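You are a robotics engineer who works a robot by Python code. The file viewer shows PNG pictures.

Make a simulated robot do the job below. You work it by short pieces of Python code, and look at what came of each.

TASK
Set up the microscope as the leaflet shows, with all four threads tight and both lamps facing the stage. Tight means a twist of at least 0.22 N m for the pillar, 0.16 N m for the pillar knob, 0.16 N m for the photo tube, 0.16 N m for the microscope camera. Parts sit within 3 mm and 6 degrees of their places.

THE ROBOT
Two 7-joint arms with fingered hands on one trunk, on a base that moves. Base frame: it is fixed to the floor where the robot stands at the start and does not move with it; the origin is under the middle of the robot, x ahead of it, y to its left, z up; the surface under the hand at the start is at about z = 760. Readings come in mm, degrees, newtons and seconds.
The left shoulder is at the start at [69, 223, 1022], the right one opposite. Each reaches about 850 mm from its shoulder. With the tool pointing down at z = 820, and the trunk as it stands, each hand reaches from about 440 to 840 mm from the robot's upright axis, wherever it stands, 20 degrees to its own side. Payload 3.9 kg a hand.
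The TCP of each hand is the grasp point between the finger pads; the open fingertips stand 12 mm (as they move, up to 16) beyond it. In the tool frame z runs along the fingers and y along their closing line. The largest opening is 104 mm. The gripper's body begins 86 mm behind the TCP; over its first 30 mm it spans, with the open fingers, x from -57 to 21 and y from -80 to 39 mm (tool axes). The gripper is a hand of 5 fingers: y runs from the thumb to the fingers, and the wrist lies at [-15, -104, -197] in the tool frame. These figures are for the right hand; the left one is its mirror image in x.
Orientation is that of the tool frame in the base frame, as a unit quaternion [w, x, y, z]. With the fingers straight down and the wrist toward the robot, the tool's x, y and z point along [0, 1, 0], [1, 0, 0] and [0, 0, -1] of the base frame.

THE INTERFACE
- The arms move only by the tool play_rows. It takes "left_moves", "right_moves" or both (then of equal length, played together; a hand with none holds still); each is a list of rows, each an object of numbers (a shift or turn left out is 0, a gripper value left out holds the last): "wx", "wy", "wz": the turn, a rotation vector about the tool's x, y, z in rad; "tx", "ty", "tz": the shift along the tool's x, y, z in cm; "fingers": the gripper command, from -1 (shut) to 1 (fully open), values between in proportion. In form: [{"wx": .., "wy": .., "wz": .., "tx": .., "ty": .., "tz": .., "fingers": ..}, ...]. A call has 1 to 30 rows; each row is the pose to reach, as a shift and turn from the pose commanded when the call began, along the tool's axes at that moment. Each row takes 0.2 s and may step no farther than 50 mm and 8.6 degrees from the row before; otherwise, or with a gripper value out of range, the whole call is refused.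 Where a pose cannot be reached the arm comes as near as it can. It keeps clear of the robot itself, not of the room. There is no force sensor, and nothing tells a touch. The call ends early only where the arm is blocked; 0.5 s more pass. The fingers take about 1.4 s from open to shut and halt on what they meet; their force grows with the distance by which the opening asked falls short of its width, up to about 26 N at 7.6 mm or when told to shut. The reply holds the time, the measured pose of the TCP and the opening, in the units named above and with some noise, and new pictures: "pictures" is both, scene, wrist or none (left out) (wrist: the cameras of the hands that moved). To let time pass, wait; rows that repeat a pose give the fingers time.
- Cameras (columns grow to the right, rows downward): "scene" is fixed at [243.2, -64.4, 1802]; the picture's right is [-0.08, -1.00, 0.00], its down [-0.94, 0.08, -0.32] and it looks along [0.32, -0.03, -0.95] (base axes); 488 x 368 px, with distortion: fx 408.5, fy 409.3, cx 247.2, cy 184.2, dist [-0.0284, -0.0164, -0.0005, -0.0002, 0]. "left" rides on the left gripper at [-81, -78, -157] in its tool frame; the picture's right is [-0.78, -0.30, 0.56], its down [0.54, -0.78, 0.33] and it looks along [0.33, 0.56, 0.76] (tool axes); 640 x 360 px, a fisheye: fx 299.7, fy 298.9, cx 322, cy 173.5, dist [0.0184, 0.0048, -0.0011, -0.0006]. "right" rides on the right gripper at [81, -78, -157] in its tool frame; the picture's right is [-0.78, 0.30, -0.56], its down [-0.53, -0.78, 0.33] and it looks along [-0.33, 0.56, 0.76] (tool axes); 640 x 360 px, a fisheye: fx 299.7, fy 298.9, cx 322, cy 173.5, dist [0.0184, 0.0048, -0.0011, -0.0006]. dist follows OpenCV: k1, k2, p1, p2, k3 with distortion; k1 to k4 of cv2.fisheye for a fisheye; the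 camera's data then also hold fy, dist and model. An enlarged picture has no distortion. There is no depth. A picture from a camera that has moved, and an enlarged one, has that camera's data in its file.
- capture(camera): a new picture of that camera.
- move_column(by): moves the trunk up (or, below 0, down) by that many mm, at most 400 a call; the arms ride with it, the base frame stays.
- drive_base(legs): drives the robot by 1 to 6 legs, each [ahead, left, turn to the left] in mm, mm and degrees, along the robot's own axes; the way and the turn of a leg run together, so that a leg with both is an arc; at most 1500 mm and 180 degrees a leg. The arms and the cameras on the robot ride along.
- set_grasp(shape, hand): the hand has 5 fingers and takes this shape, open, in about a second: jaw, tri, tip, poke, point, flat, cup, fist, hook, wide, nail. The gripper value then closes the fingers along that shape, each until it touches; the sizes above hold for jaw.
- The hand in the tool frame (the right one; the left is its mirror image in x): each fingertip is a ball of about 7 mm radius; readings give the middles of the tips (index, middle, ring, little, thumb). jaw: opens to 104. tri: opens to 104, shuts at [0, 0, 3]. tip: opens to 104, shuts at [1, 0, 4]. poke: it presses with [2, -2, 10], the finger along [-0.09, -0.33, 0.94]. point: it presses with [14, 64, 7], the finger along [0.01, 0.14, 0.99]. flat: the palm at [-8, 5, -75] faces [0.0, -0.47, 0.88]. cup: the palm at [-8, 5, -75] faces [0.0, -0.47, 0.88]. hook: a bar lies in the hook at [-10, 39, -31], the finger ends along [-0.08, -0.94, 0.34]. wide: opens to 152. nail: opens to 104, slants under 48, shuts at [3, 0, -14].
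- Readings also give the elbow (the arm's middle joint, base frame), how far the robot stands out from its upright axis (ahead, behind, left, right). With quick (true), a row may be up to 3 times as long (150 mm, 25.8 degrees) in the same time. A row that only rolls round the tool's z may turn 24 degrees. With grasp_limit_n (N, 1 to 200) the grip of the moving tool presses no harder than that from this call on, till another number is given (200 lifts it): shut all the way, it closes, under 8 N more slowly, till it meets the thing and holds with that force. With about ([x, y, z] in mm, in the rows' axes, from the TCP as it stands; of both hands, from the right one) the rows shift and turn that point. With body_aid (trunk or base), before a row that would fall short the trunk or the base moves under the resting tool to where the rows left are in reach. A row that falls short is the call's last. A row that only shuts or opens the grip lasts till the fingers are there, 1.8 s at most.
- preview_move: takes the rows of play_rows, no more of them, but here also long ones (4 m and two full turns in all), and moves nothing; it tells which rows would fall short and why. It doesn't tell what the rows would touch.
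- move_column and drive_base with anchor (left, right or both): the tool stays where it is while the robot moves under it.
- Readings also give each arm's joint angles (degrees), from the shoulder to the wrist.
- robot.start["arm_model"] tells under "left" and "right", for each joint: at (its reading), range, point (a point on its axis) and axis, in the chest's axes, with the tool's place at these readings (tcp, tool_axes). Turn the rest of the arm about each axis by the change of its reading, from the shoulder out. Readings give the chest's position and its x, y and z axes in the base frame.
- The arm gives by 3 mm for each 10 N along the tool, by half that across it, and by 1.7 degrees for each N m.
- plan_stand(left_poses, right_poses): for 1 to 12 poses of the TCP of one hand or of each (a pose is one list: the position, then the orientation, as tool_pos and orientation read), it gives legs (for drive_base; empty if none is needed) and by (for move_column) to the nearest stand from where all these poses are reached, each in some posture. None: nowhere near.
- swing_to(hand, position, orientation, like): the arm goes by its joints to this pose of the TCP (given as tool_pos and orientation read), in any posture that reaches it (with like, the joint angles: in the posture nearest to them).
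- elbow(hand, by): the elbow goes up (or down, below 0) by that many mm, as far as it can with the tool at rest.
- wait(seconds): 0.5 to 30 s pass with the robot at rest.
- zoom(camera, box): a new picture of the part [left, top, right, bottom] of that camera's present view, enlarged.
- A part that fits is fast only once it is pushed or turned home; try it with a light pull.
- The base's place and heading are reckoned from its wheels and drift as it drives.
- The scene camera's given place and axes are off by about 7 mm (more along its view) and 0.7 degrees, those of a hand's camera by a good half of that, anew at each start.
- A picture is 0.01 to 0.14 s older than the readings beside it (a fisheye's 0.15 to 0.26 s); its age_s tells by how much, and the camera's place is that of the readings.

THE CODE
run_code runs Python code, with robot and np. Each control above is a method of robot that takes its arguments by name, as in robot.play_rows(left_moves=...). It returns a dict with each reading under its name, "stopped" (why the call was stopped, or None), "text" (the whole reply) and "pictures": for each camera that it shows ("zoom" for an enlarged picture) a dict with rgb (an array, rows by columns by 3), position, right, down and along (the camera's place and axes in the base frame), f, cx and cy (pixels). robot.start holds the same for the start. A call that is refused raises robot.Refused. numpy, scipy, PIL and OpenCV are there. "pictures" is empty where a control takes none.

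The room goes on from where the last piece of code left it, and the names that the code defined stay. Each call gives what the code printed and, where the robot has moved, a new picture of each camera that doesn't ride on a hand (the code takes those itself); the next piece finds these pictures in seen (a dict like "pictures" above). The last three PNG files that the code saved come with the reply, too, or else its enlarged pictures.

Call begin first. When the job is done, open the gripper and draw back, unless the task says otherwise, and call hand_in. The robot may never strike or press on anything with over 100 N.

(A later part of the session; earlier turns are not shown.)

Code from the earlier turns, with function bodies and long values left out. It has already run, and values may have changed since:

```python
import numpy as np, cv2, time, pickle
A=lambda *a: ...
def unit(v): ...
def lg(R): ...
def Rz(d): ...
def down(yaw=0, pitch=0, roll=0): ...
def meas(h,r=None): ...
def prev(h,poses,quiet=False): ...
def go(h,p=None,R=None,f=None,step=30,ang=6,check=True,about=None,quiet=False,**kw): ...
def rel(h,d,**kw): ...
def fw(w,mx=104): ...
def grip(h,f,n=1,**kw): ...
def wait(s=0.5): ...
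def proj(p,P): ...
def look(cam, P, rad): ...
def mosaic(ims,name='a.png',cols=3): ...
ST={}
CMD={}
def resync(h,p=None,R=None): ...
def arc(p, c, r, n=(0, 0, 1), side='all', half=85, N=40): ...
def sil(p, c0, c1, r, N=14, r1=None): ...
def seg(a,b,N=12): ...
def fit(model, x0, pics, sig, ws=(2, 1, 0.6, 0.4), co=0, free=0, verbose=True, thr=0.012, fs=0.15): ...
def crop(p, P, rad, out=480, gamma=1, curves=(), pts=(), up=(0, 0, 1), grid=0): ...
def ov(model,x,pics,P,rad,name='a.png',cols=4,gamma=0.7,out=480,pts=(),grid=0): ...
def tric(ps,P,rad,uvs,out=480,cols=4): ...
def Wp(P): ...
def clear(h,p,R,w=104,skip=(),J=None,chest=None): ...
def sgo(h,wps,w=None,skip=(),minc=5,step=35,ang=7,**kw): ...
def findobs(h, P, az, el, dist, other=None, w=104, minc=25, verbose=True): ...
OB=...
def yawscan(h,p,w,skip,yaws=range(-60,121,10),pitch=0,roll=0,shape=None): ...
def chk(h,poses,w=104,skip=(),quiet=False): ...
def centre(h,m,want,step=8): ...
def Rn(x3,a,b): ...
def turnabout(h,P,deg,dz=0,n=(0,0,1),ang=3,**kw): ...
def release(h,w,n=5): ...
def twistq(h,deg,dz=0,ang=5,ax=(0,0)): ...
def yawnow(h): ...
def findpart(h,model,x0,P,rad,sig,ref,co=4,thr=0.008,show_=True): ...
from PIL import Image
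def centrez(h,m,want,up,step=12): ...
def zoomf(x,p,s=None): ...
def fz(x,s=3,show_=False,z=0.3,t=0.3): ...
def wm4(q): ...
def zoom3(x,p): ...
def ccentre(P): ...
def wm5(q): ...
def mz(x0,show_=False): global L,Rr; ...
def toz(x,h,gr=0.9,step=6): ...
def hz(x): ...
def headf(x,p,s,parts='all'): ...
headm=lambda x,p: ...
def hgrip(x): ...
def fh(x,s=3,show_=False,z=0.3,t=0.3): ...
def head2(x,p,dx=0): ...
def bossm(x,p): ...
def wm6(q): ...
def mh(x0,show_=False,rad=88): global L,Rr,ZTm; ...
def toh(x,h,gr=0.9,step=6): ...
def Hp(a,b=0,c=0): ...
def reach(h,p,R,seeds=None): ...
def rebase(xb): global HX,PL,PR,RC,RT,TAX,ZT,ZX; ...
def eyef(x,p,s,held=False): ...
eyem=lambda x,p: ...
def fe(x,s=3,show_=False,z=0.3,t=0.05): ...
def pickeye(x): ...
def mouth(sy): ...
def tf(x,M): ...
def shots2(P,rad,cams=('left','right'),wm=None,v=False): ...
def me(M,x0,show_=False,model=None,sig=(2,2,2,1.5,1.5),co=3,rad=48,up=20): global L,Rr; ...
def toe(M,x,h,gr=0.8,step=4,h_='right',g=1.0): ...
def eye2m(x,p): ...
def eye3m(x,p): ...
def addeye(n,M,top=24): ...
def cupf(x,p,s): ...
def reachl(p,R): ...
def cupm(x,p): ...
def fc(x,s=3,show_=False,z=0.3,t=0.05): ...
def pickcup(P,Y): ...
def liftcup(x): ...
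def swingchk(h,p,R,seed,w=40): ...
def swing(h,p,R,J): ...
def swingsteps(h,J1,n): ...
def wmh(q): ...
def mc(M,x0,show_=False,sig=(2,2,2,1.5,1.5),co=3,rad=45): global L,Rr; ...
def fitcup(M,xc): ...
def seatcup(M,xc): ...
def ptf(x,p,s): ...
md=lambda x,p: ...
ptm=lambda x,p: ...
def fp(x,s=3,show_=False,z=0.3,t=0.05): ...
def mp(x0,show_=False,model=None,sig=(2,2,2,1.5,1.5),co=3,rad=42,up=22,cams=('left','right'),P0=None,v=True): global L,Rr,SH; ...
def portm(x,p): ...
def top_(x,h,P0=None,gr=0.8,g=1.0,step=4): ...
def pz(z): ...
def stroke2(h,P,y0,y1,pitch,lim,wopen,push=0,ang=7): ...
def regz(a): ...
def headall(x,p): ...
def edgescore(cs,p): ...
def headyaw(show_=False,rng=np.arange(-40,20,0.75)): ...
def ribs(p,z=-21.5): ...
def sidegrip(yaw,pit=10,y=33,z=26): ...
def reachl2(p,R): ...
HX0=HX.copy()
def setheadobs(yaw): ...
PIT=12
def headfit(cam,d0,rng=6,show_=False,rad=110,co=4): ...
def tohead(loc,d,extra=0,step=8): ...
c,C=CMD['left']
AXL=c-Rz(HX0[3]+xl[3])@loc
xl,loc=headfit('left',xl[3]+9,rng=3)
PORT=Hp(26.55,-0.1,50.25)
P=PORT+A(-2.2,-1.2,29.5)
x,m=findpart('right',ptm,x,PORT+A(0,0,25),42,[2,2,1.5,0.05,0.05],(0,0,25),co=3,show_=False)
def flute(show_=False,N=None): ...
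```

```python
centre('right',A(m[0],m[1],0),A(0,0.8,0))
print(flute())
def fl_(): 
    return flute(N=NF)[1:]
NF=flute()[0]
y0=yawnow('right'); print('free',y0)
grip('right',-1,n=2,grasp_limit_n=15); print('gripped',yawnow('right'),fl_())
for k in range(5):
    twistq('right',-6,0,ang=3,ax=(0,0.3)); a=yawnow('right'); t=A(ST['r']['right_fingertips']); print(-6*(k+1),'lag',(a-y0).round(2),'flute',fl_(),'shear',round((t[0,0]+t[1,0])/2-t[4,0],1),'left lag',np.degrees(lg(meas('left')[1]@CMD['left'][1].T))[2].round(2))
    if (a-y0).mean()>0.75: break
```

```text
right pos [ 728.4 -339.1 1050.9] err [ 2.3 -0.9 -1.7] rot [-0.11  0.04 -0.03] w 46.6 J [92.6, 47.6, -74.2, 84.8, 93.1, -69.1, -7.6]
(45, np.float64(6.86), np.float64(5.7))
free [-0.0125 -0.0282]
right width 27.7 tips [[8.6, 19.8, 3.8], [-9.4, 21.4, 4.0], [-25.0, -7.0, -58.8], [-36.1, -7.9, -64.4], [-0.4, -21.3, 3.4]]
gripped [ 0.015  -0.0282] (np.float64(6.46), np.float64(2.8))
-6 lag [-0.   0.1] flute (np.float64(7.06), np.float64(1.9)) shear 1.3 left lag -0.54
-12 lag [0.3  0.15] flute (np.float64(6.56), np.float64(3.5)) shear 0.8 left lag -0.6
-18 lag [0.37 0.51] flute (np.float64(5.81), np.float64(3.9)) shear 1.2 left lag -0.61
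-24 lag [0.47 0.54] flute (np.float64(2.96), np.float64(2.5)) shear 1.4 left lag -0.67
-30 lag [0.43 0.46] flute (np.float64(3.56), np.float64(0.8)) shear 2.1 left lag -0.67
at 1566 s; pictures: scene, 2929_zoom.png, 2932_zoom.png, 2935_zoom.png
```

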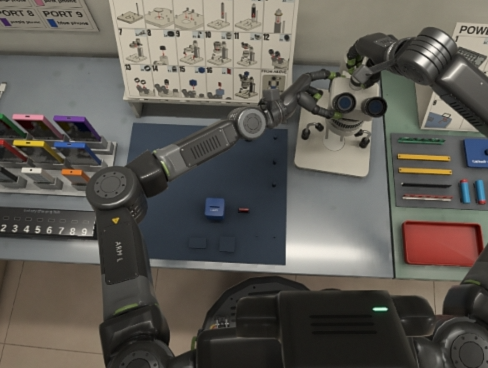

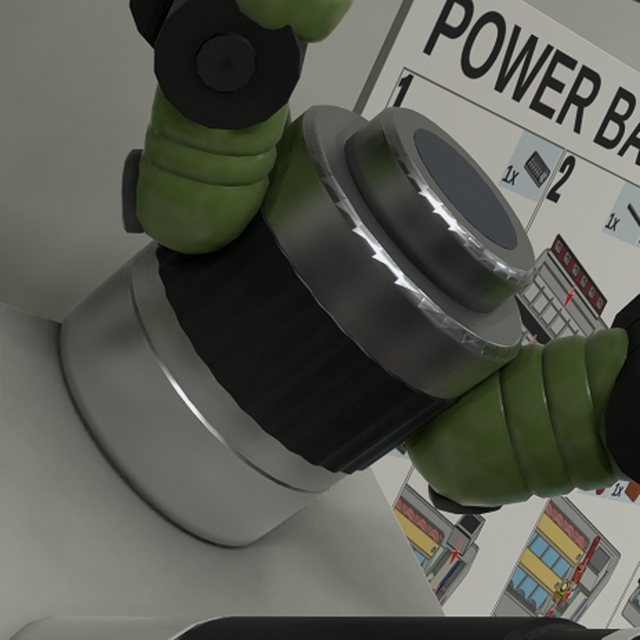

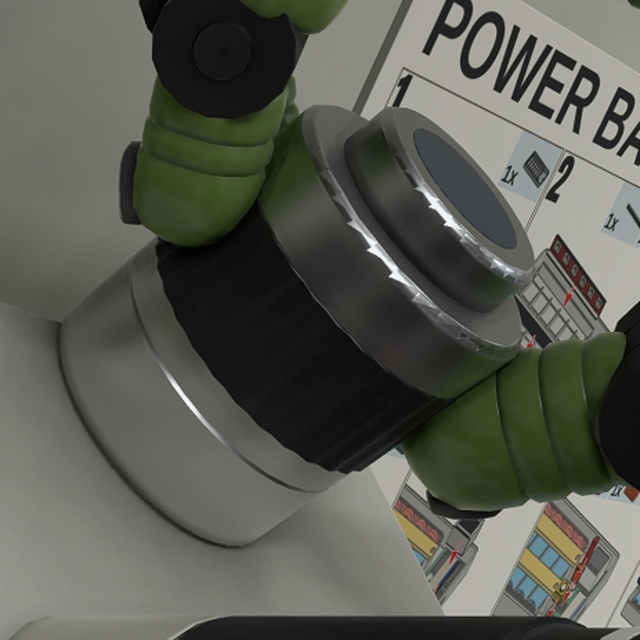

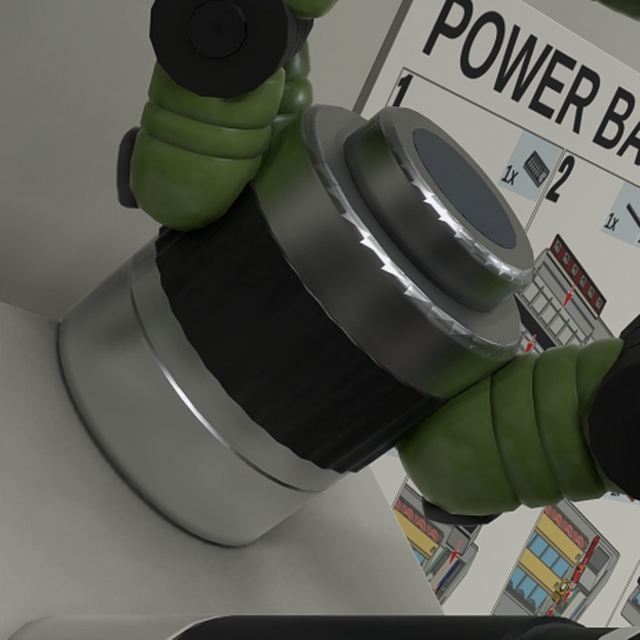

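```python
a=yawnow('right'); release('right',46,n=2); b=yawnow('right'); print('spring-back N m',((a-b)/1.7).round(2))
twistq('right',30,0,ang=8,ax=(0,0.3))
x,m=findpart('right',ptm,x,PORT+A(0,0,25),42,[2,2,1.5,0.05,0.05],(0,0,25),co=3,show_=False)
centrez('right',m,A(0,0.8,3.5),0,step=4)
y0=yawnow('right'); f0=fl_()
grip('right',-1,n=3,grasp_limit_n=200); print('gripped',yawnow('right')-y0,f0,fl_())
for k in range(6):
    twistq('right',-5,0,ang=2.5,ax=(0,0.3)); a=yawnow('right'); t=A(ST['r']['right_fingertips']); print(-5*(k+1),'lag',(a-y0).round(2),'flute',fl_(),'shear',round((t[0,0]+t[1,0])/2-t[4,0],1),'left lag',np.degrees(lg(meas('left')[1]@CMD['left'][1].T))[2].round(2))
    if (a-y0).mean()>0.68: break
a=yawnow('right'); release('right',46,n=2); b=yawnow('right'); print('spring-back N m',((a-b)/1.7).round(2),fl_())
xl,loc=headfit('left',0,rng=3,show_=True)
```

```text
right width 46.9
spring-back N m [0.23 0.28]
fit [ 727.77 -338.06 1022.07   -0.     -0.01] med [0.07] n [115] 
in tool [-0.   1.8  4.7] tips [[8.6, 30.2, 3.6], [-7.7, 29.9, 3.5], [-0.4, -31.3, 2.9]]
right pos [ 728.3 -339.2 1051.1] err [ 1.5 -1.6 -0.4] rot [-0.15 -0.06 -0.18] w 46.9 J [92.7, 47.8, -75.1, 85.1, 93.2, -68.2, -7.4]
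right width 26.2 tips [[9.1, 20.6, 3.7], [-9.2, 20.8, 3.0], [-25.2, -7.4, -62.6], [-35.8, -7.1, -67.7], [-0.9, -19.9, 2.4]]
gripped [0.0426 0.    ] (np.float64(4.28), np.float64(2.7)) (np.float64(6.2), np.float64(1.5))
-5 lag [0.4  0.38] flute (np.float64(6.85), np.float64(1.3)) shear 1.8 left lag -0.4
-10 lag [0.87 0.66] flute (np.float64(4.0), np.float64(0.5)) shear 3.7 left lag -0.5
right width 46.6
spring-back N m [0.33 0.24] (np.float64(4.15), np.float64(1.3))
left head [ 1.09 -1.17  0.94  0.74 -0.48  0.1 ] tcp in head [-1.7 32.3 28.4] tool y in head [ 1.     0.022 -0.002]
at 1577 s; pictures: scene, left.png
```

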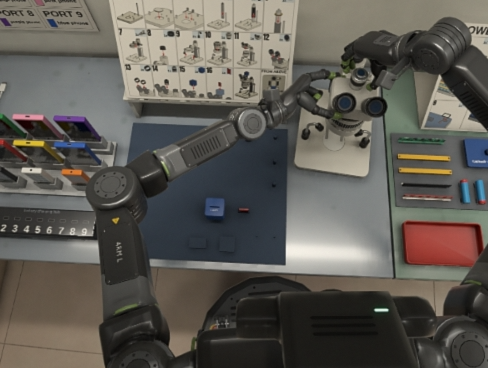

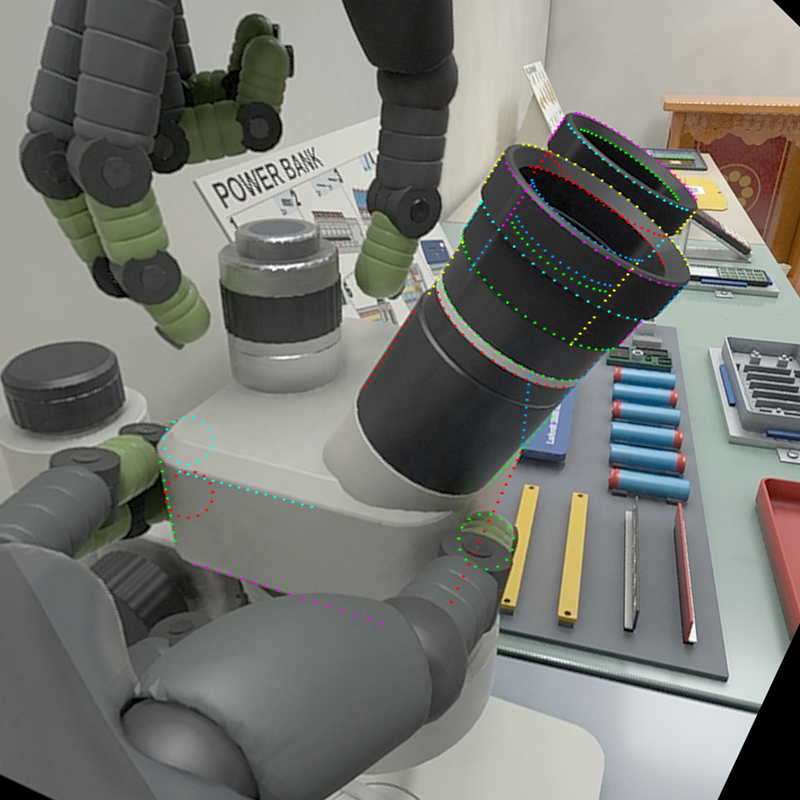

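```python
def yawavg(h,n=3):
    v=[]
    for k in range(n): wait(0.5); v.append(yawnow(h).mean())
    return np.mean(v)
twistq('right',10,0,ang=8,ax=(0,0.3))
y0=yawavg('right'); f0=fl_()
grip('right',-1,n=3,grasp_limit_n=200)
twistq('right',-17,0,ang=2.5,ax=(0,0.3)); a=yawavg('right'); t=A(ST['r']['right_fingertips'])
release('right',46,n=2); b=yawavg('right'); print('free',y0,'loaded',a,'free',b,'N m',round((a-b)/1.7,2),f0,fl_(),t[[0,1,4]].tolist())
xl,loc=headfit('left',0,rng=3)
```

```text
right width 22.7 tips [[8.9, 18.5, 4.2], [-10.2, 19.2, 3.9], [-25.0, -6.7, -63.2], [-36.7, -7.5, -69.2], [0.6, -20.5, 3.5]]
right width 46.2
free 0.00812424506654125 loaded 0.7126717183235961 free 0.1775660397991005 N m 0.31 (np.float64(4.09), np.float64(2.8)) (np.float64(5.96), np.float64(3.0)) [[8.7, 19.7, 3.5], [-9.3, 18.9, 3.8], [-2.3, -21.0, 3.0]]
left head [ 0.3  -0.38 -0.02  0.92 -0.49 -0.  ] tcp in head [-1.5 32.2 29. ] tool y in head [1.    0.023 0.002]
at 1589 s; pictures: scene, 2970_zoom.png, 2986_zoom.png, 2988_zoom.png
```

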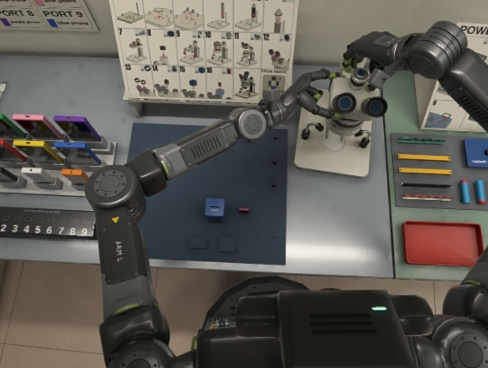

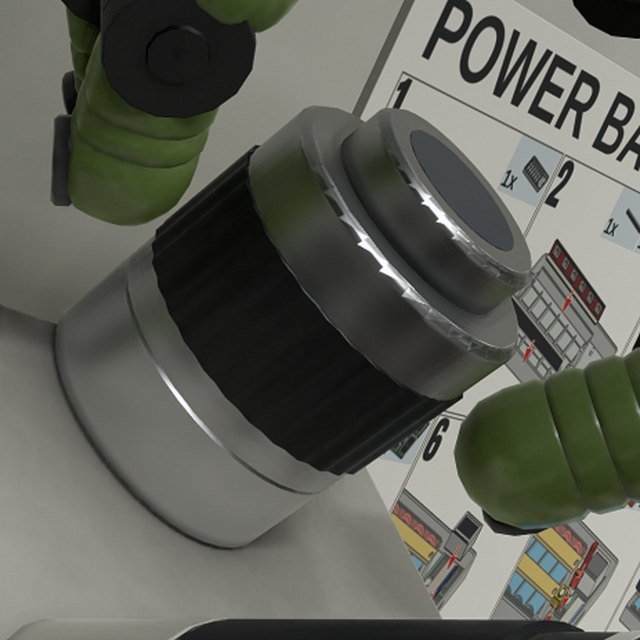

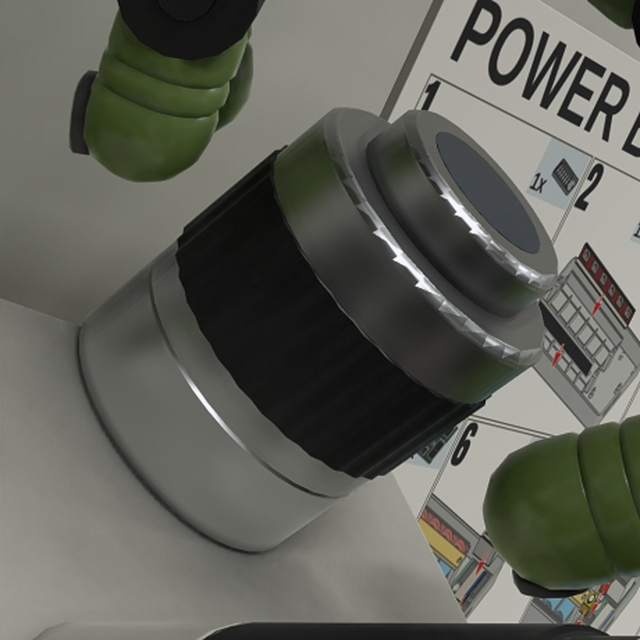

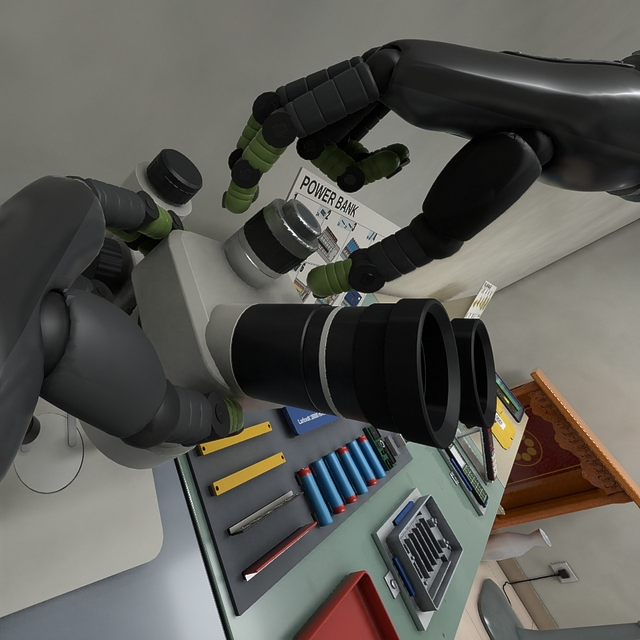

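```python
rel('right',A(0,0,110),step=15)
c,C=CMD['left']; SIDE=(c.copy(),C.copy())
release('left',104,n=4)
go('left',c-C[:,2]*50,step=10)
p0,R0=sidegrip(HX0[3],PIT)
sgo('left',[(p0-R0[:,2]*110+A(-40,0,10),R0),(p0-R0[:,2]*200+A(-90,0,10),R0)],w=101)
grip('left',fw(40))
CM=Wp(A(534,-2,765))
po,Ro=findobs('left',CM+A(0,0,25),-48,22,380,w=40)
sgo('left',[(A(560,100,1010),Ro),(po,Ro)],w=40)
sgo('right',[(A(620,-420,1170),down(45)),(A(540,-330,1080),down(50))],w=47)
pr,Rr_=findobs('right',CM+A(0,0,25),50,35,320,w=47)
sgo('right',[(A(520,-220,980),Rr_),(pr,Rr_)],w=47); wait(0.5)
KV=[look('left',CM+A(0,0,25),48),look('right',CM+A(0,0,25),48)]
mosaic([crop(p,CM+A(0,0,25),45,out=800,gamma=0.55) for p in KV],cols=2)
```

```text
right pos [ 728.  -337.5 1160.3] err [ 1.3 -0.  -1.2] rot [-0.02 -0.26  0.15] w 46.2 J [105.9, 44.2, -75.0, 83.2, 88.4, -78.8, 13.1]
left width 102.5
left pos [ 721.9 -252.8 1010.3] err [ 0.7 -1.  -0. ] rot [-0.01 -0.01  0.12] w 102.2 J [74.3, 22.9, -85.0, 80.1, 129.3, -8.0, 26.2]
clearance (43.8, 'head', 0, 0, 5) other arm 135
left pos [ 667.7 -107.4 1048.8] err [ 0.1  2.4 -0.6] rot [0.21 0.15 0.26] w 102.2 J [70.1, 47.8, -75.2, 99.0, 134.0, -19.7, 22.2]
left width 36.4 tips [[-7.8, 27.0, 4.0], [9.4, 27.0, 4.1], [25.2, -6.7, -55.0], [36.3, -7.9, -61.4], [0.9, -27.5, 2.9]]
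obs [463. 170. 900.] ((88.1, 'phones', 56), 575, array([ -45.,   56.,   28.,  115.,  148.,  -52., -113.]), (110, 30)) 40
clearance (83.9, 'phones', 61, 16, 19) other arm 226
left pos [463.5 170.4 899.1] err [ 0.7  0.9 -1. ] rot [-0.09 -0.06 -0.24] w 38.1 J [-37.0, 47.6, 28.5, 113.8, 137.6, -58.2, -104.3]
clearance (18.3, 'cupR1', 10, 6, 9) other arm 463
right pos [ 544.3 -331.2 1079.5] err [ 4.3 -1.2 -0.5] rot [-0.04 -0.11  0.12] w 46.2 J [93.8, 68.7, -69.6, 124.1, 97.9, -70.9, 8.1]
obs [ 518. -117.  887.] ((78.0, 'card', 40), 206, array([ 40.,  47., -73., 129.,   5., -29.,  49.]), (110, 30)) 58
clearance (35.5, 'cupR1', 36, 0, 10) other arm 229
right pos [ 521.3 -117.8  886.1] err [ 3.4 -0.5 -1.1] rot [-0.15 -0.2  -0.28] w 46.2 J [36.7, 46.2, -69.2, 129.1, 7.9, -29.8, 44.5]
at 1609 s; pictures: scene, a.png
```

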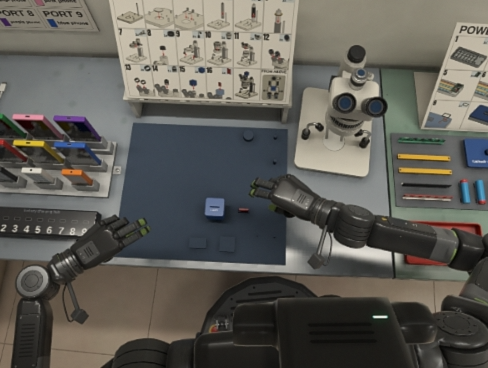

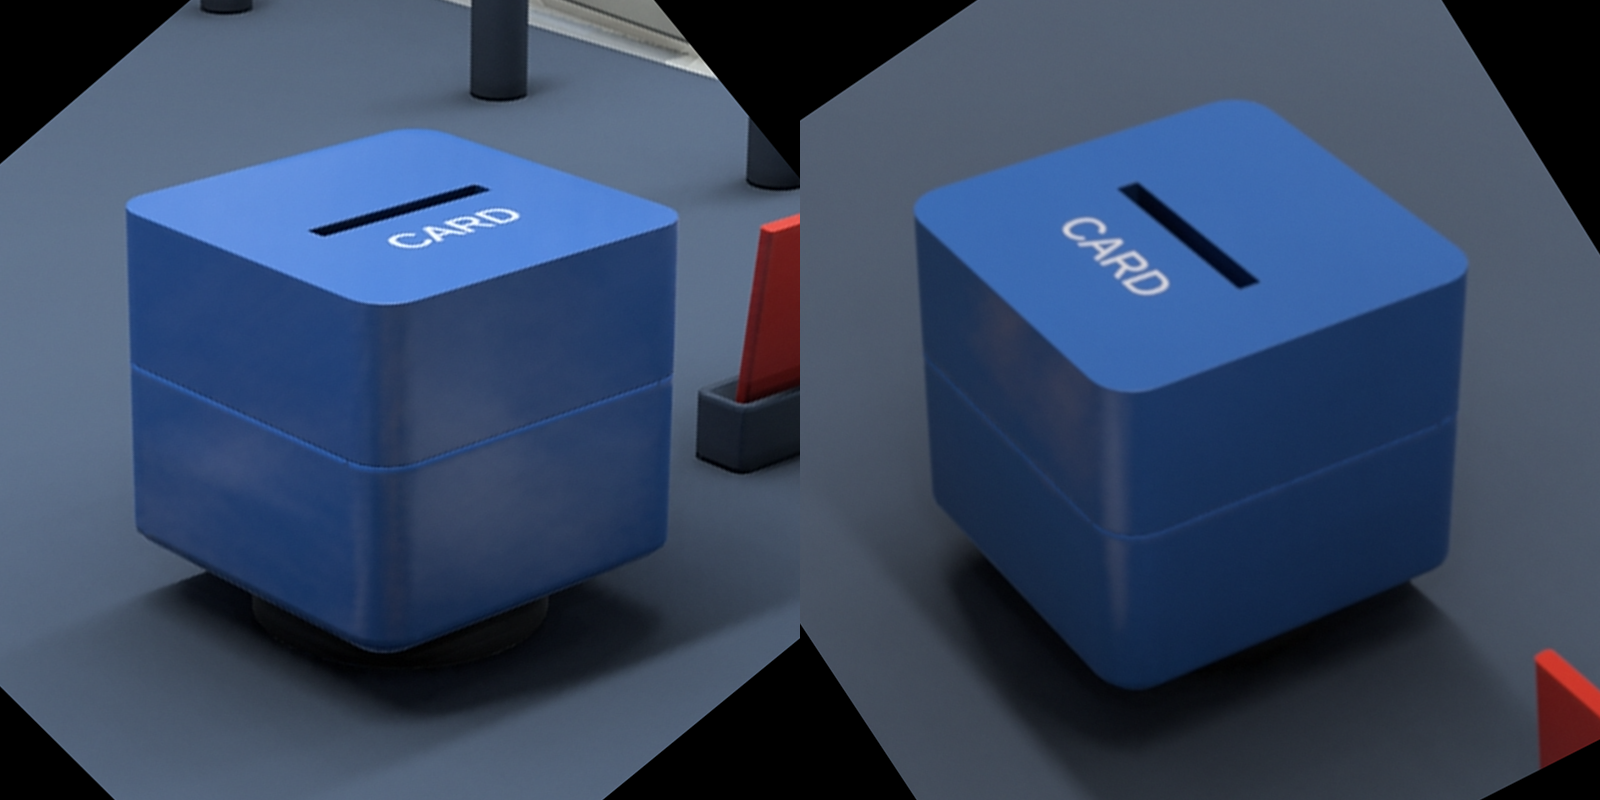

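```python
def camf(x,p,s,ring=True):
    R=Rn(x[3],x[4],x[5]); c=A(x[:3]); n=R[:,2]; T=lambda v:c+np.asarray(v,float)@R.T
    hw,rc,z0,z1,sl,sw,sx,rr=s; o=R.T@(p['o']-c); cs=[]; k=hw-rc
    for q in range(4):
        Q=Rz(90*q); cs.append(seg(T(Q@A(hw,-k,z1)),T(Q@A(hw,k,z1)),12))
    for sg in (1,-1): cs.append(seg(T((sx+sg*sw,-sl+1,z1)),T((sx+sg*sw,sl-1,z1)),10))
    for sg in (1,-1): cs.append(seg(T((sx-sw*0.5,sg*sl,z1)),T((sx+sw*0.5,sg*sl,z1)),3))
    o0=p.get('o0'); 
    if o0 is None: o0=o
    qs=np.argsort([-(Rz(90*q)@A(1,0,0))@o0 for q in range(4)])[:2]
    for q in sorted(qs):
        Q=Rz(90*q); cs.append(seg(T(Q@A(hw,-k,z0)),T(Q@A(hw,k,z0)),12))
    v=A(-o[1],o[0],0); v/=np.linalg.norm(v)
    for sg in (1,-1):
        cc=A(np.sign(sg*v[0])*k,np.sign(sg*v[1])*k,0); ss=sil(p,T(cc+A(0,0,z0+2)),T(cc+A(0,0,z1-1.5)),rc,14); vw=R@v*sg
        cs.append(ss[0] if (ss[0][0]-ss[1][0])@vw>0 else ss[1])
    if ring and p['cam']=='left': cs+=[arc(p,c+n*0.6,rr,n,'near',70,16)]+sil(p,c+n*1.2,c+n*3.5,rr,3)
    return cs
Cn=CM+A(0,0,25)
for uv in ([(400,210),(1189,236)],): Pq=tric(KV,Cn,45,uv,out=800,cols=2)
for i,p in enumerate(KV): p['kk']=i
KS=A(23,5,9,48,12.3,1.5,0,17)
md=lambda x,p:camf(np.r_[x[3*p['kk']:3*p['kk']+3],x[6],0,0],p,x[7:])
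c0=np.r_[np.asarray(Pq)[:2],765]; KS[3]=np.asarray(Pq)[2]-765
xx=fit(md,np.r_[c0,c0,-7,KS],KV,np.r_[1.5,1.5,0.7,1.5,1.5,0.7,1,0.7,1,1.5,1.5,0.7,0.4,0.7,0.7],thr=0.006,ws=(2.5,2,1.4,1,.6,.4))
ov(md,xx,KV,Cn,45,out=800,gamma=0.55)
```

```text
tri [531.9   1.2 812.3] miss [0.54, 0.54]
fit [531.94   1.54 765.03 530.96   0.87 764.68  -7.01  22.96   5.21   9.11  47.83  12.2    1.27   0.02  17.04] med [0.03, 0.02] n [145, 126]
at 1609 s; pictures: a.png
```

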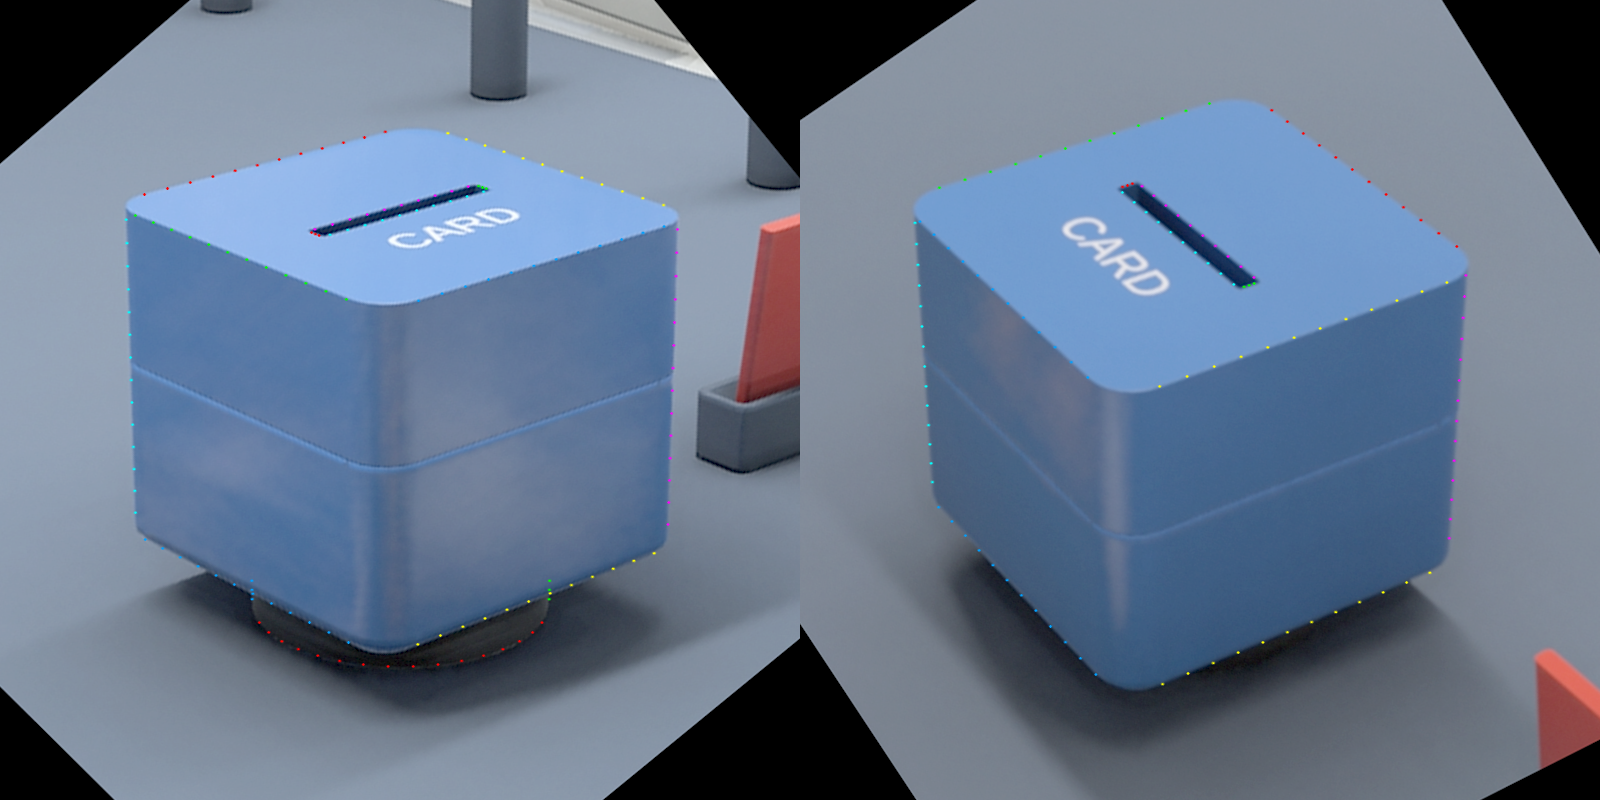

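```python
KS=xx[7:].copy(); camm=lambda x,p:camf(x,p,KS); XK=np.r_[(xx[:2]+xx[3:5])/2,765,xx[6],0,0]
TT=PORT+A(0,0,37.9)
yawscan('right',XK[:3]+A(0,0,37),64,('cam','mat','table'),yaws=(-7,83),shape='tri')
yawscan('right',TT+A(0,0,37),76,('port',),yaws=range(-70,91,15),shape='tri')
sd=[A(90,40,-80,80,80,-70,-10),A(95,20,-85,70,50,-95,85)]
print([(y,reach('right',TT+A(0,0,37),down(y),sd),reach('right',TT+A(0,0,110),down(y),sd)) for y in (-70,-60,-45,0,30,60,76,85)])
print(reach('right',XK[:3]+A(0,0,37),down(83),sd))
```

```text
[(-7, 32.5, 'riser'), (83, 14.7, 'card')]
[(-70, 31.6, 'cupL0'), (-55, 22.6, 'cupL0'), (-40, 17.6, 'cupL0'), (-25, 18.2, 'cupL0'), (-10, 20.8, 'cupR0'), (5, 17.1, 'cupR0'), (20, 19.3, 'cupR0'), (35, 26.4, 'cupR0'), (50, 36.6, 'eyeR0'), (65, 47.2, 'eyeR0'), (80, 44.9, 'eyeL0')]
[(-70, 3, 3), (-60, 3, 3), (-45, 6, 3), (0, 32, 26), (30, 42, 34), (60, 37, 28), (76, 28, 20), (85, 23, 15)]
34
at 1609 s; pictures: none, as the robot has not moved
```

```python
import inspect
r=robot.capture(camera='scene')
from PIL import Image
Image.fromarray(r['pictures']['scene']['rgb']).resize((976,736)).save('s.png')
```

```text
at 1609 s; pictures: s.png
```

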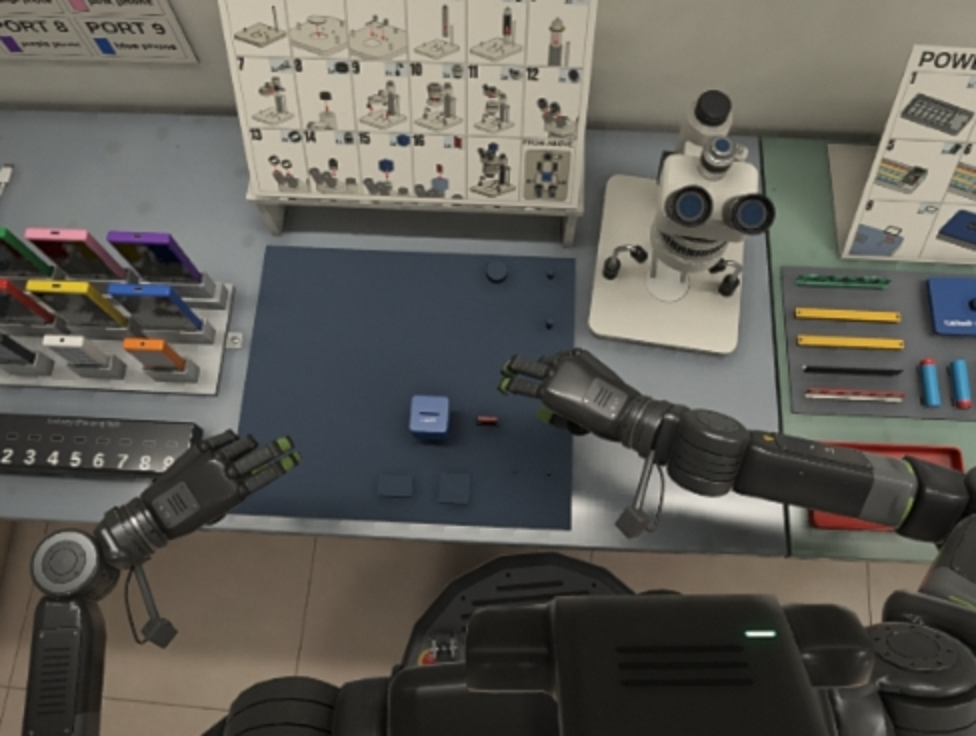

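```python
r=robot.zoom(camera='scene',box=[175,55,295,105]); im=Image.fromarray(r['pictures']['zoom']['rgb']); print(im.size); im.resize((im.size[0]*2,im.size[1]*2),Image.LANCZOS).save('a.png')
r=robot.zoom(camera='scene',box=[232,62,292,104]); im=Image.fromarray(r['pictures']['zoom']['rgb']); print(im.size); im.resize((im.size[0]*2,im.size[1]*2),Image.LANCZOS).save('b.png')
r=robot.zoom(camera='scene',box=[195,185,265,230]); im=Image.fromarray(r['pictures']['zoom']['rgb']); print(im.size); im.resize((im.size[0]*2,im.size[1]*2),Image.LANCZOS).save('c.png')
print(KS, XK)
print(OB.keys())
```

```text
(488, 372)
(488, 372)
(488, 372)
[22.9632  5.2083  9.1055 47.8291 12.1954  1.2698  0.0175 17.0361] [531.4488   1.2025 765.      -7.0147   0.       0.    ]
dict_keys(['table', 'wall', 'leaflet', 'ledge', 'pbleaf', 'phones', 'hub', 'stand', 'rod', 'pinL', 'pinR', 'stud', 'cpL', 'cpR', 'cam', 'card', 'mat', 'pillar', 'sleeve', 'riser', 'collar', 'ring', 'block', 'eye', 'pknob', 'peg1', 'lampR', 'lampRn', 'lampRb', 'lampRh', 'peg2', 'lampL', 'lampLn', 'lampLb', 'lampLh', 'zoomb', 'boss', 'hboss', 'head', 'tubeL0', 'tubeL1', 'tubeL2', 'tubeR0', 'tubeR1', 'tubeR2', 'port', 'eyeL0', 'eyeL1', 'eyeR0', 'eyeR1', 'cupR0', 'cupR1', 'cupL0', 'cupL1'])
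at 1609 s; pictures: a.png, b.png, c.png
```

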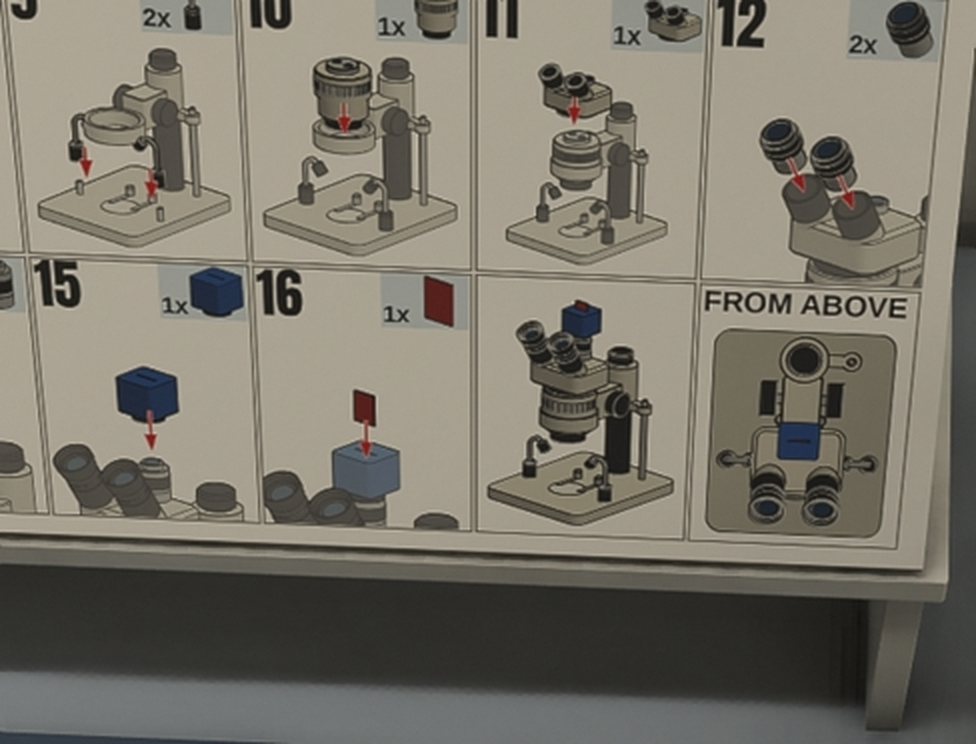

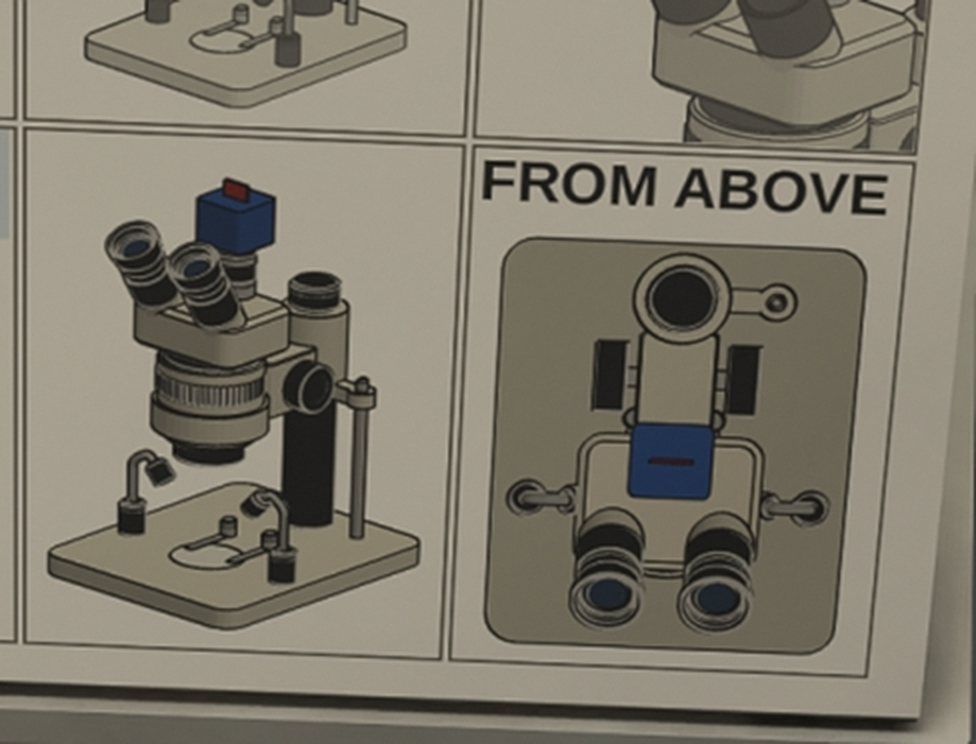

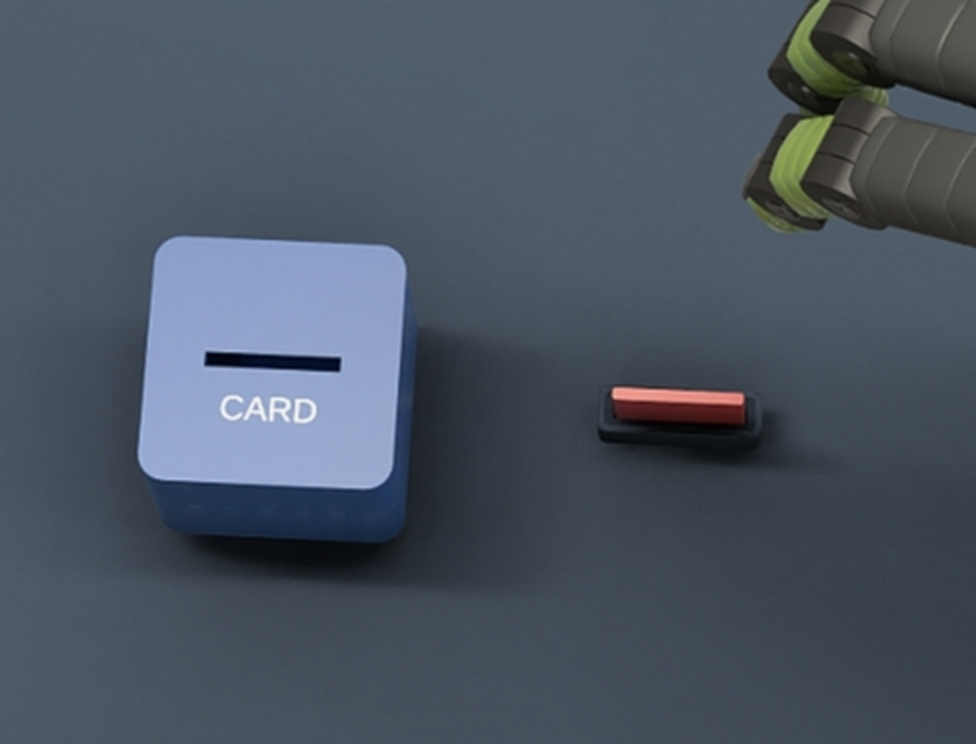

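```python
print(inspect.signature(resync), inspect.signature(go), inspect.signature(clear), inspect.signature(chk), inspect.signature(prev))
resync('right')
grip('right',fw(66),n=2)
PK=XK[:3]+A(0,0,37)
r=sgo('right',[(A(521,-100,900),down(83)),(PK+A(0,0,75),down(83))],w=66)
print(meas('right')[0], ST['r']['right_joint angles'])
x,m=findpart('right',camm,XK,XK[:3]+A(0,0,35),60,[3,3,1,2,0.3,0.3],(0,0,37))
print(x)
```

```text
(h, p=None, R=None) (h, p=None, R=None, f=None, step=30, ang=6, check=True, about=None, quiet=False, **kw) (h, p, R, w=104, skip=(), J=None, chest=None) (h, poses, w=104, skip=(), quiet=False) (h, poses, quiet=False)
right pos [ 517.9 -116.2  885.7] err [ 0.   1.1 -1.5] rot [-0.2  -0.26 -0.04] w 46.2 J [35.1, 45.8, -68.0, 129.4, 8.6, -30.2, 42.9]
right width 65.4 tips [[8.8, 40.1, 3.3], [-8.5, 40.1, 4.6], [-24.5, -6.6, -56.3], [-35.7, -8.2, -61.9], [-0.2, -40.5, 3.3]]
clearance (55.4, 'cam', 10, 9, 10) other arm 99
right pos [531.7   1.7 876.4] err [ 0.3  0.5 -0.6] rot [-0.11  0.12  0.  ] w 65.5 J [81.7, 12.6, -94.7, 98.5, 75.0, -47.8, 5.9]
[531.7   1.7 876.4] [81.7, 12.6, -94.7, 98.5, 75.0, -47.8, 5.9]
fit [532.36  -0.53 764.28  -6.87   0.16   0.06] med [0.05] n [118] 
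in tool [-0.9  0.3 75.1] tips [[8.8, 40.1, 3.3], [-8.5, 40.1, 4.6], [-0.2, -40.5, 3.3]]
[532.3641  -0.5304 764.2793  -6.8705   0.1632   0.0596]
at 1614 s; pictures: scene, a.png
```

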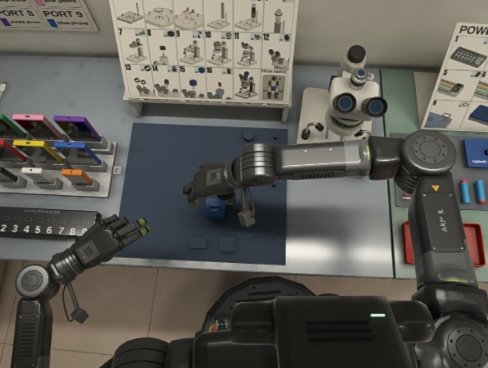

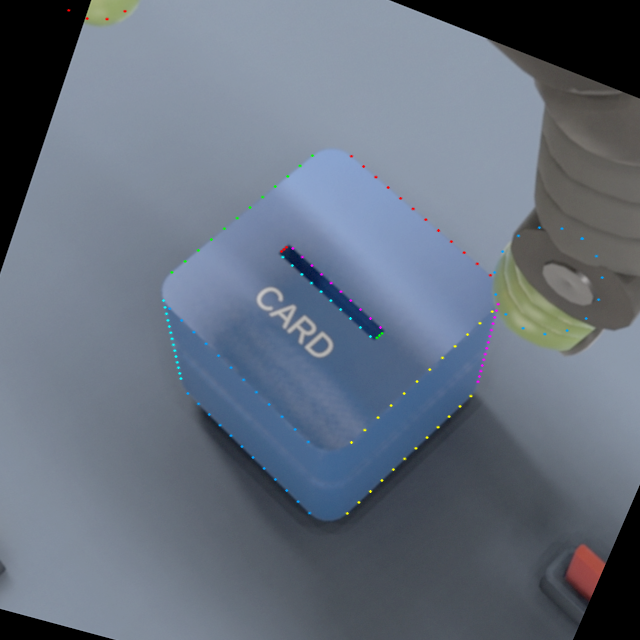

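```python
centrez('right',m,(0,0.5,3.5),25,step=20)
x,m=findpart('right',camm,x,XK[:3]+A(0,0,35),60,[2,2,1,2,0.3,0.3],(0,0,36),show_=False)
centrez('right',m,(0,0.5,3.5),0,step=10)
x,m=findpart('right',camm,x,XK[:3]+A(0,0,35),60,[2,2,1,2,0.3,0.3],(0,0,36))
print(x)
```

```text
right pos [531.8   2.3 829.8] err [-0.5  1.4 -0.6] rot [-0.11  0.12  0.  ] w 65.5 J [76.8, 11.7, -97.1, 95.1, 71.1, -44.5, 4.4]
fit [531.43  -0.1  764.2   -6.98   0.21   0.1 ] med [0.03] n [119] 
in tool [-1.  -1.2 29.2] tips [[8.8, 40.1, 3.3], [-8.5, 40.1, 4.6], [-0.2, -40.5, 3.3]]
right pos [532.5   0.3 803.7] err [-0.7  1.2 -1. ] rot [-0.11  0.01  0.  ] w 65.5 J [74.5, 11.5, -99.0, 92.8, 69.7, -41.9, 3.0]
fit [532.47   0.16 765.02  -6.92   0.27   0.1 ] med [0.04] n [107] 
in tool [-0.1  0.7  3.1] tips [[8.8, 40.1, 3.3], [-8.5, 40.1, 4.6], [-0.2, -40.5, 3.3]]
[532.4674   0.1607 765.0174  -6.9222   0.2736   0.0987]
at 1618 s; pictures: scene, a.png
```

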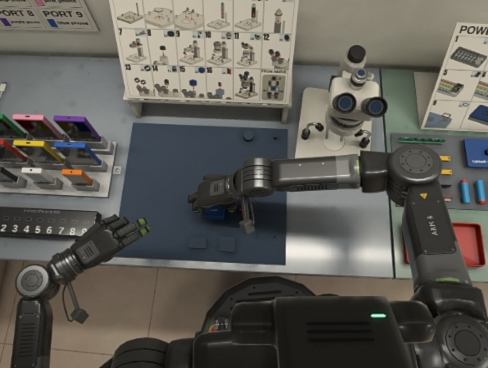

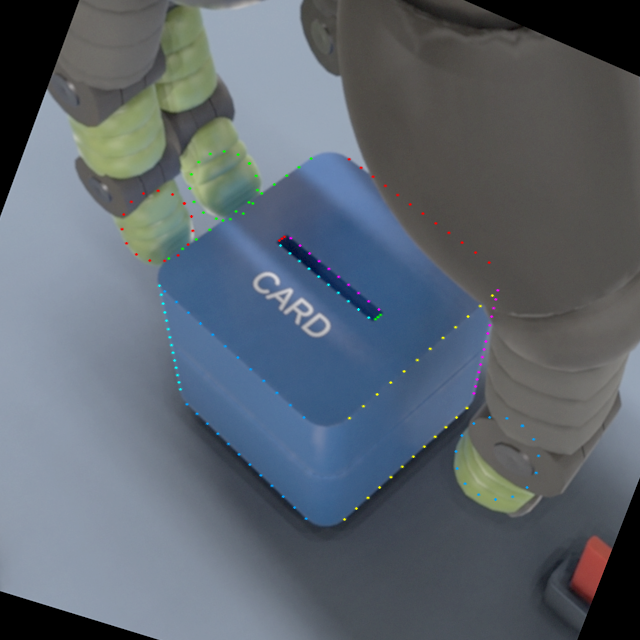

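```python
grip('right',-1,n=3,grasp_limit_n=14)
x1,m=findpart('right',camm,x,XK[:3]+A(0,0,35),60,[2,2,1,2,1,1],(0,0,36),show_=False); print(x1)
rel('right',A(0,0,10),step=5); rel('right',A(0,0,50),step=20)
x2=x1.copy(); x2[2]+=60
x2,m=findpart('right',camm,x2,XK[:3]+A(0,0,95),60,[2,2,2,2,2,2],(0,0,36)); print(x2)
del OB['cam']
```

```text
right width 40.8 tips [[9.2, 28.3, 3.6], [-9.1, 28.5, 3.6], [-25.6, -7.0, -62.9], [-35.4, -7.1, -68.8], [-0.3, -28.0, 2.9]]
fit [532.35  -0.7  765.11  -7.39   0.34  -0.45] med [0.04] n [92] 
in tool [ 0.1 -0.1  3. ] tips [[9.2, 28.3, 3.6], [-9.1, 28.5, 3.6], [-0.3, -28.0, 2.9]]
[532.3528  -0.701  765.1061  -7.3905   0.3434  -0.4456]
right pos [534.2  -0.1 814. ] err [ 1.   0.8 -0.7] rot [-0.11  0.01  0.  ] w 40.5 J [75.4, 11.8, -98.3, 93.6, 70.4, -42.7, 3.3]
right pos [531.6  -0.8 864.5] err [-1.6  0.1 -0.2] rot [-0.11  0.01  0.  ] w 40.5 J [80.2, 12.7, -95.7, 97.7, 73.8, -46.6, 5.4]
fit [531.72  -0.46 825.22  -6.42   1.1   -0.94] med [0.06] n [94] 
in tool [0.1 0.2 3.2] tips [[9.0, 26.7, 4.6], [-9.1, 28.5, 3.6], [-0.3, -28.0, 2.9]]
[531.722   -0.4595 825.2161  -6.4231   1.0952  -0.9409]
at 1623 s; pictures: scene, a.png
```

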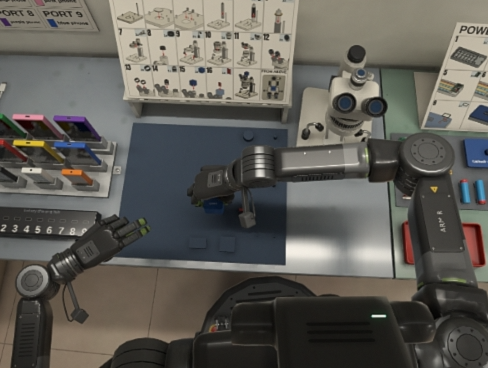

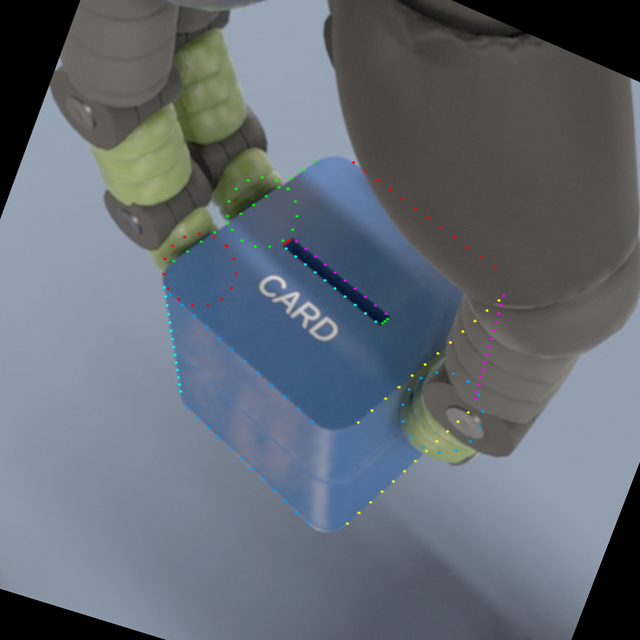

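```python
TT=PORT+A(0,0,37.9); print(PORT,TT)
wps=[(A(560,-60,1000),down(80)),(A(620,-200,1140),down(77)),(A(690,-300,1150),down(76.5)),(TT+A(0,0,39.3+40),down(76.5))]
r=sgo('right',wps,w=46)
print(meas('right')[0], ST['r']['right_joint angles'], ST['r']['left_joint angles'], meas('left'))
print(SIDE)
pS,RS=sidegrip(HX0[3],12); print(pS,RS)
try: print(p0,R0)
except Exception as e: print(e)
```

```text
[ 730.1617 -338.3882 1021.3   ] [ 730.1617 -338.3882 1059.2   ]
clearance (39.9, 'cupL1', 40, 12, 17) other arm 120
right pos [ 729.3 -337.6 1138.1] err [-0.9  0.8 -0.4] rot [0.   0.   0.17] w 40.3 J [100.9, 36.4, -72.4, 58.6, 113.2, -89.2, -48.2]
[ 729.3 -337.6 1138.1] [100.9, 36.4, -72.4, 58.6, 113.2, -89.2, -48.2] [-36.7, 47.4, 27.8, 113.1, 137.4, -58.4, -104.7] (array([463.1, 171.2, 898.2]), array([[ 0.833 ,  0.195 ,  0.5177],
       [ 0.4913, -0.6911, -0.5301],
       [ 0.2544,  0.6959, -0.6715]]))
(array([ 711.8455, -299.8005,  999.9046]), array([[ 0.0396,  0.9817, -0.1862],
       [ 0.2041, -0.1904, -0.9603],
       [-0.9781,  0.    , -0.2079]]))
[ 712.0302 -300.0906  997.7777] [[ 0.0484  0.9725 -0.2277]
 [ 0.2022 -0.2328 -0.9513]
 [-0.9781  0.     -0.2079]]
[ 712.0302 -300.0906  997.7777] [[ 0.0484  0.9725 -0.2277]
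 [ 0.2022 -0.2328 -0.9513]
 [-0.9781  0.     -0.2079]]
at 1627 s; pictures: scene
```

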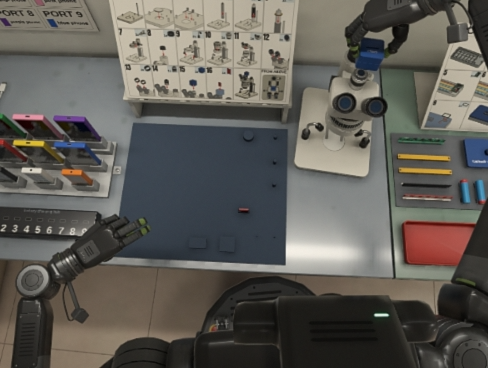

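```python
resync('left')
W1=(p0-R0[:,2]*150+A(-60,0,10),R0); W2=(p0-R0[:,2]*110+A(-40,0,10),R0); W3=(p0-R0[:,2]*45,R0)
for W in (W1,W2,W3):
    o=W[0]+R0@A(-81,-78,-157); v=TT-o; al=R0@unit(A(0.33,0.56,0.76))
    print(W[0].round(),'cam at',o.round(),'dist',np.linalg.norm(v).round(),'az',np.degrees(np.arctan2(v[1],v[0])).round(),'el',np.degrees(np.arcsin(-v[2]/np.linalg.norm(v))).round(),'off axis',np.degrees(np.arccos(unit(v)@al)).round(), 'img', (unit(v)@(R0@A(-0.78,-0.30,0.56))).round(2),(unit(v)@(R0@A(0.54,-0.78,0.33))).round(2))
print(prev('left',[(A(560,40,980),R0),W1,W2,W3]))
print(reach('left',W1[0],R0,[A(ST['r']['left_joint angles'])]))
```

```text
left pos [462.9 169.2 899.1] err [ 0.1 -0.3 -1. ] rot [-0.12 -0.08  0.01] w 38.1 J [-36.8, 47.3, 27.9, 113.5, 137.3, -58.2, -104.5]
[ 686. -157. 1039.] cam at [ 642.   -6. 1151.] dist 356.0 az -75.0 el 15.0 off axis 17.0 img 0.3 -0.02
[ 697. -195. 1031.] cam at [ 653.  -44. 1143.] dist 315.0 az -75.0 el 15.0 off axis 17.0 img 0.3 -0.02
[ 722. -257. 1007.] cam at [ 678. -106. 1119.] dist 245.0 az -77.0 el 14.0 off axis 19.0 img 0.33 -0.0
True
46
at 1627 s; pictures: scene
```

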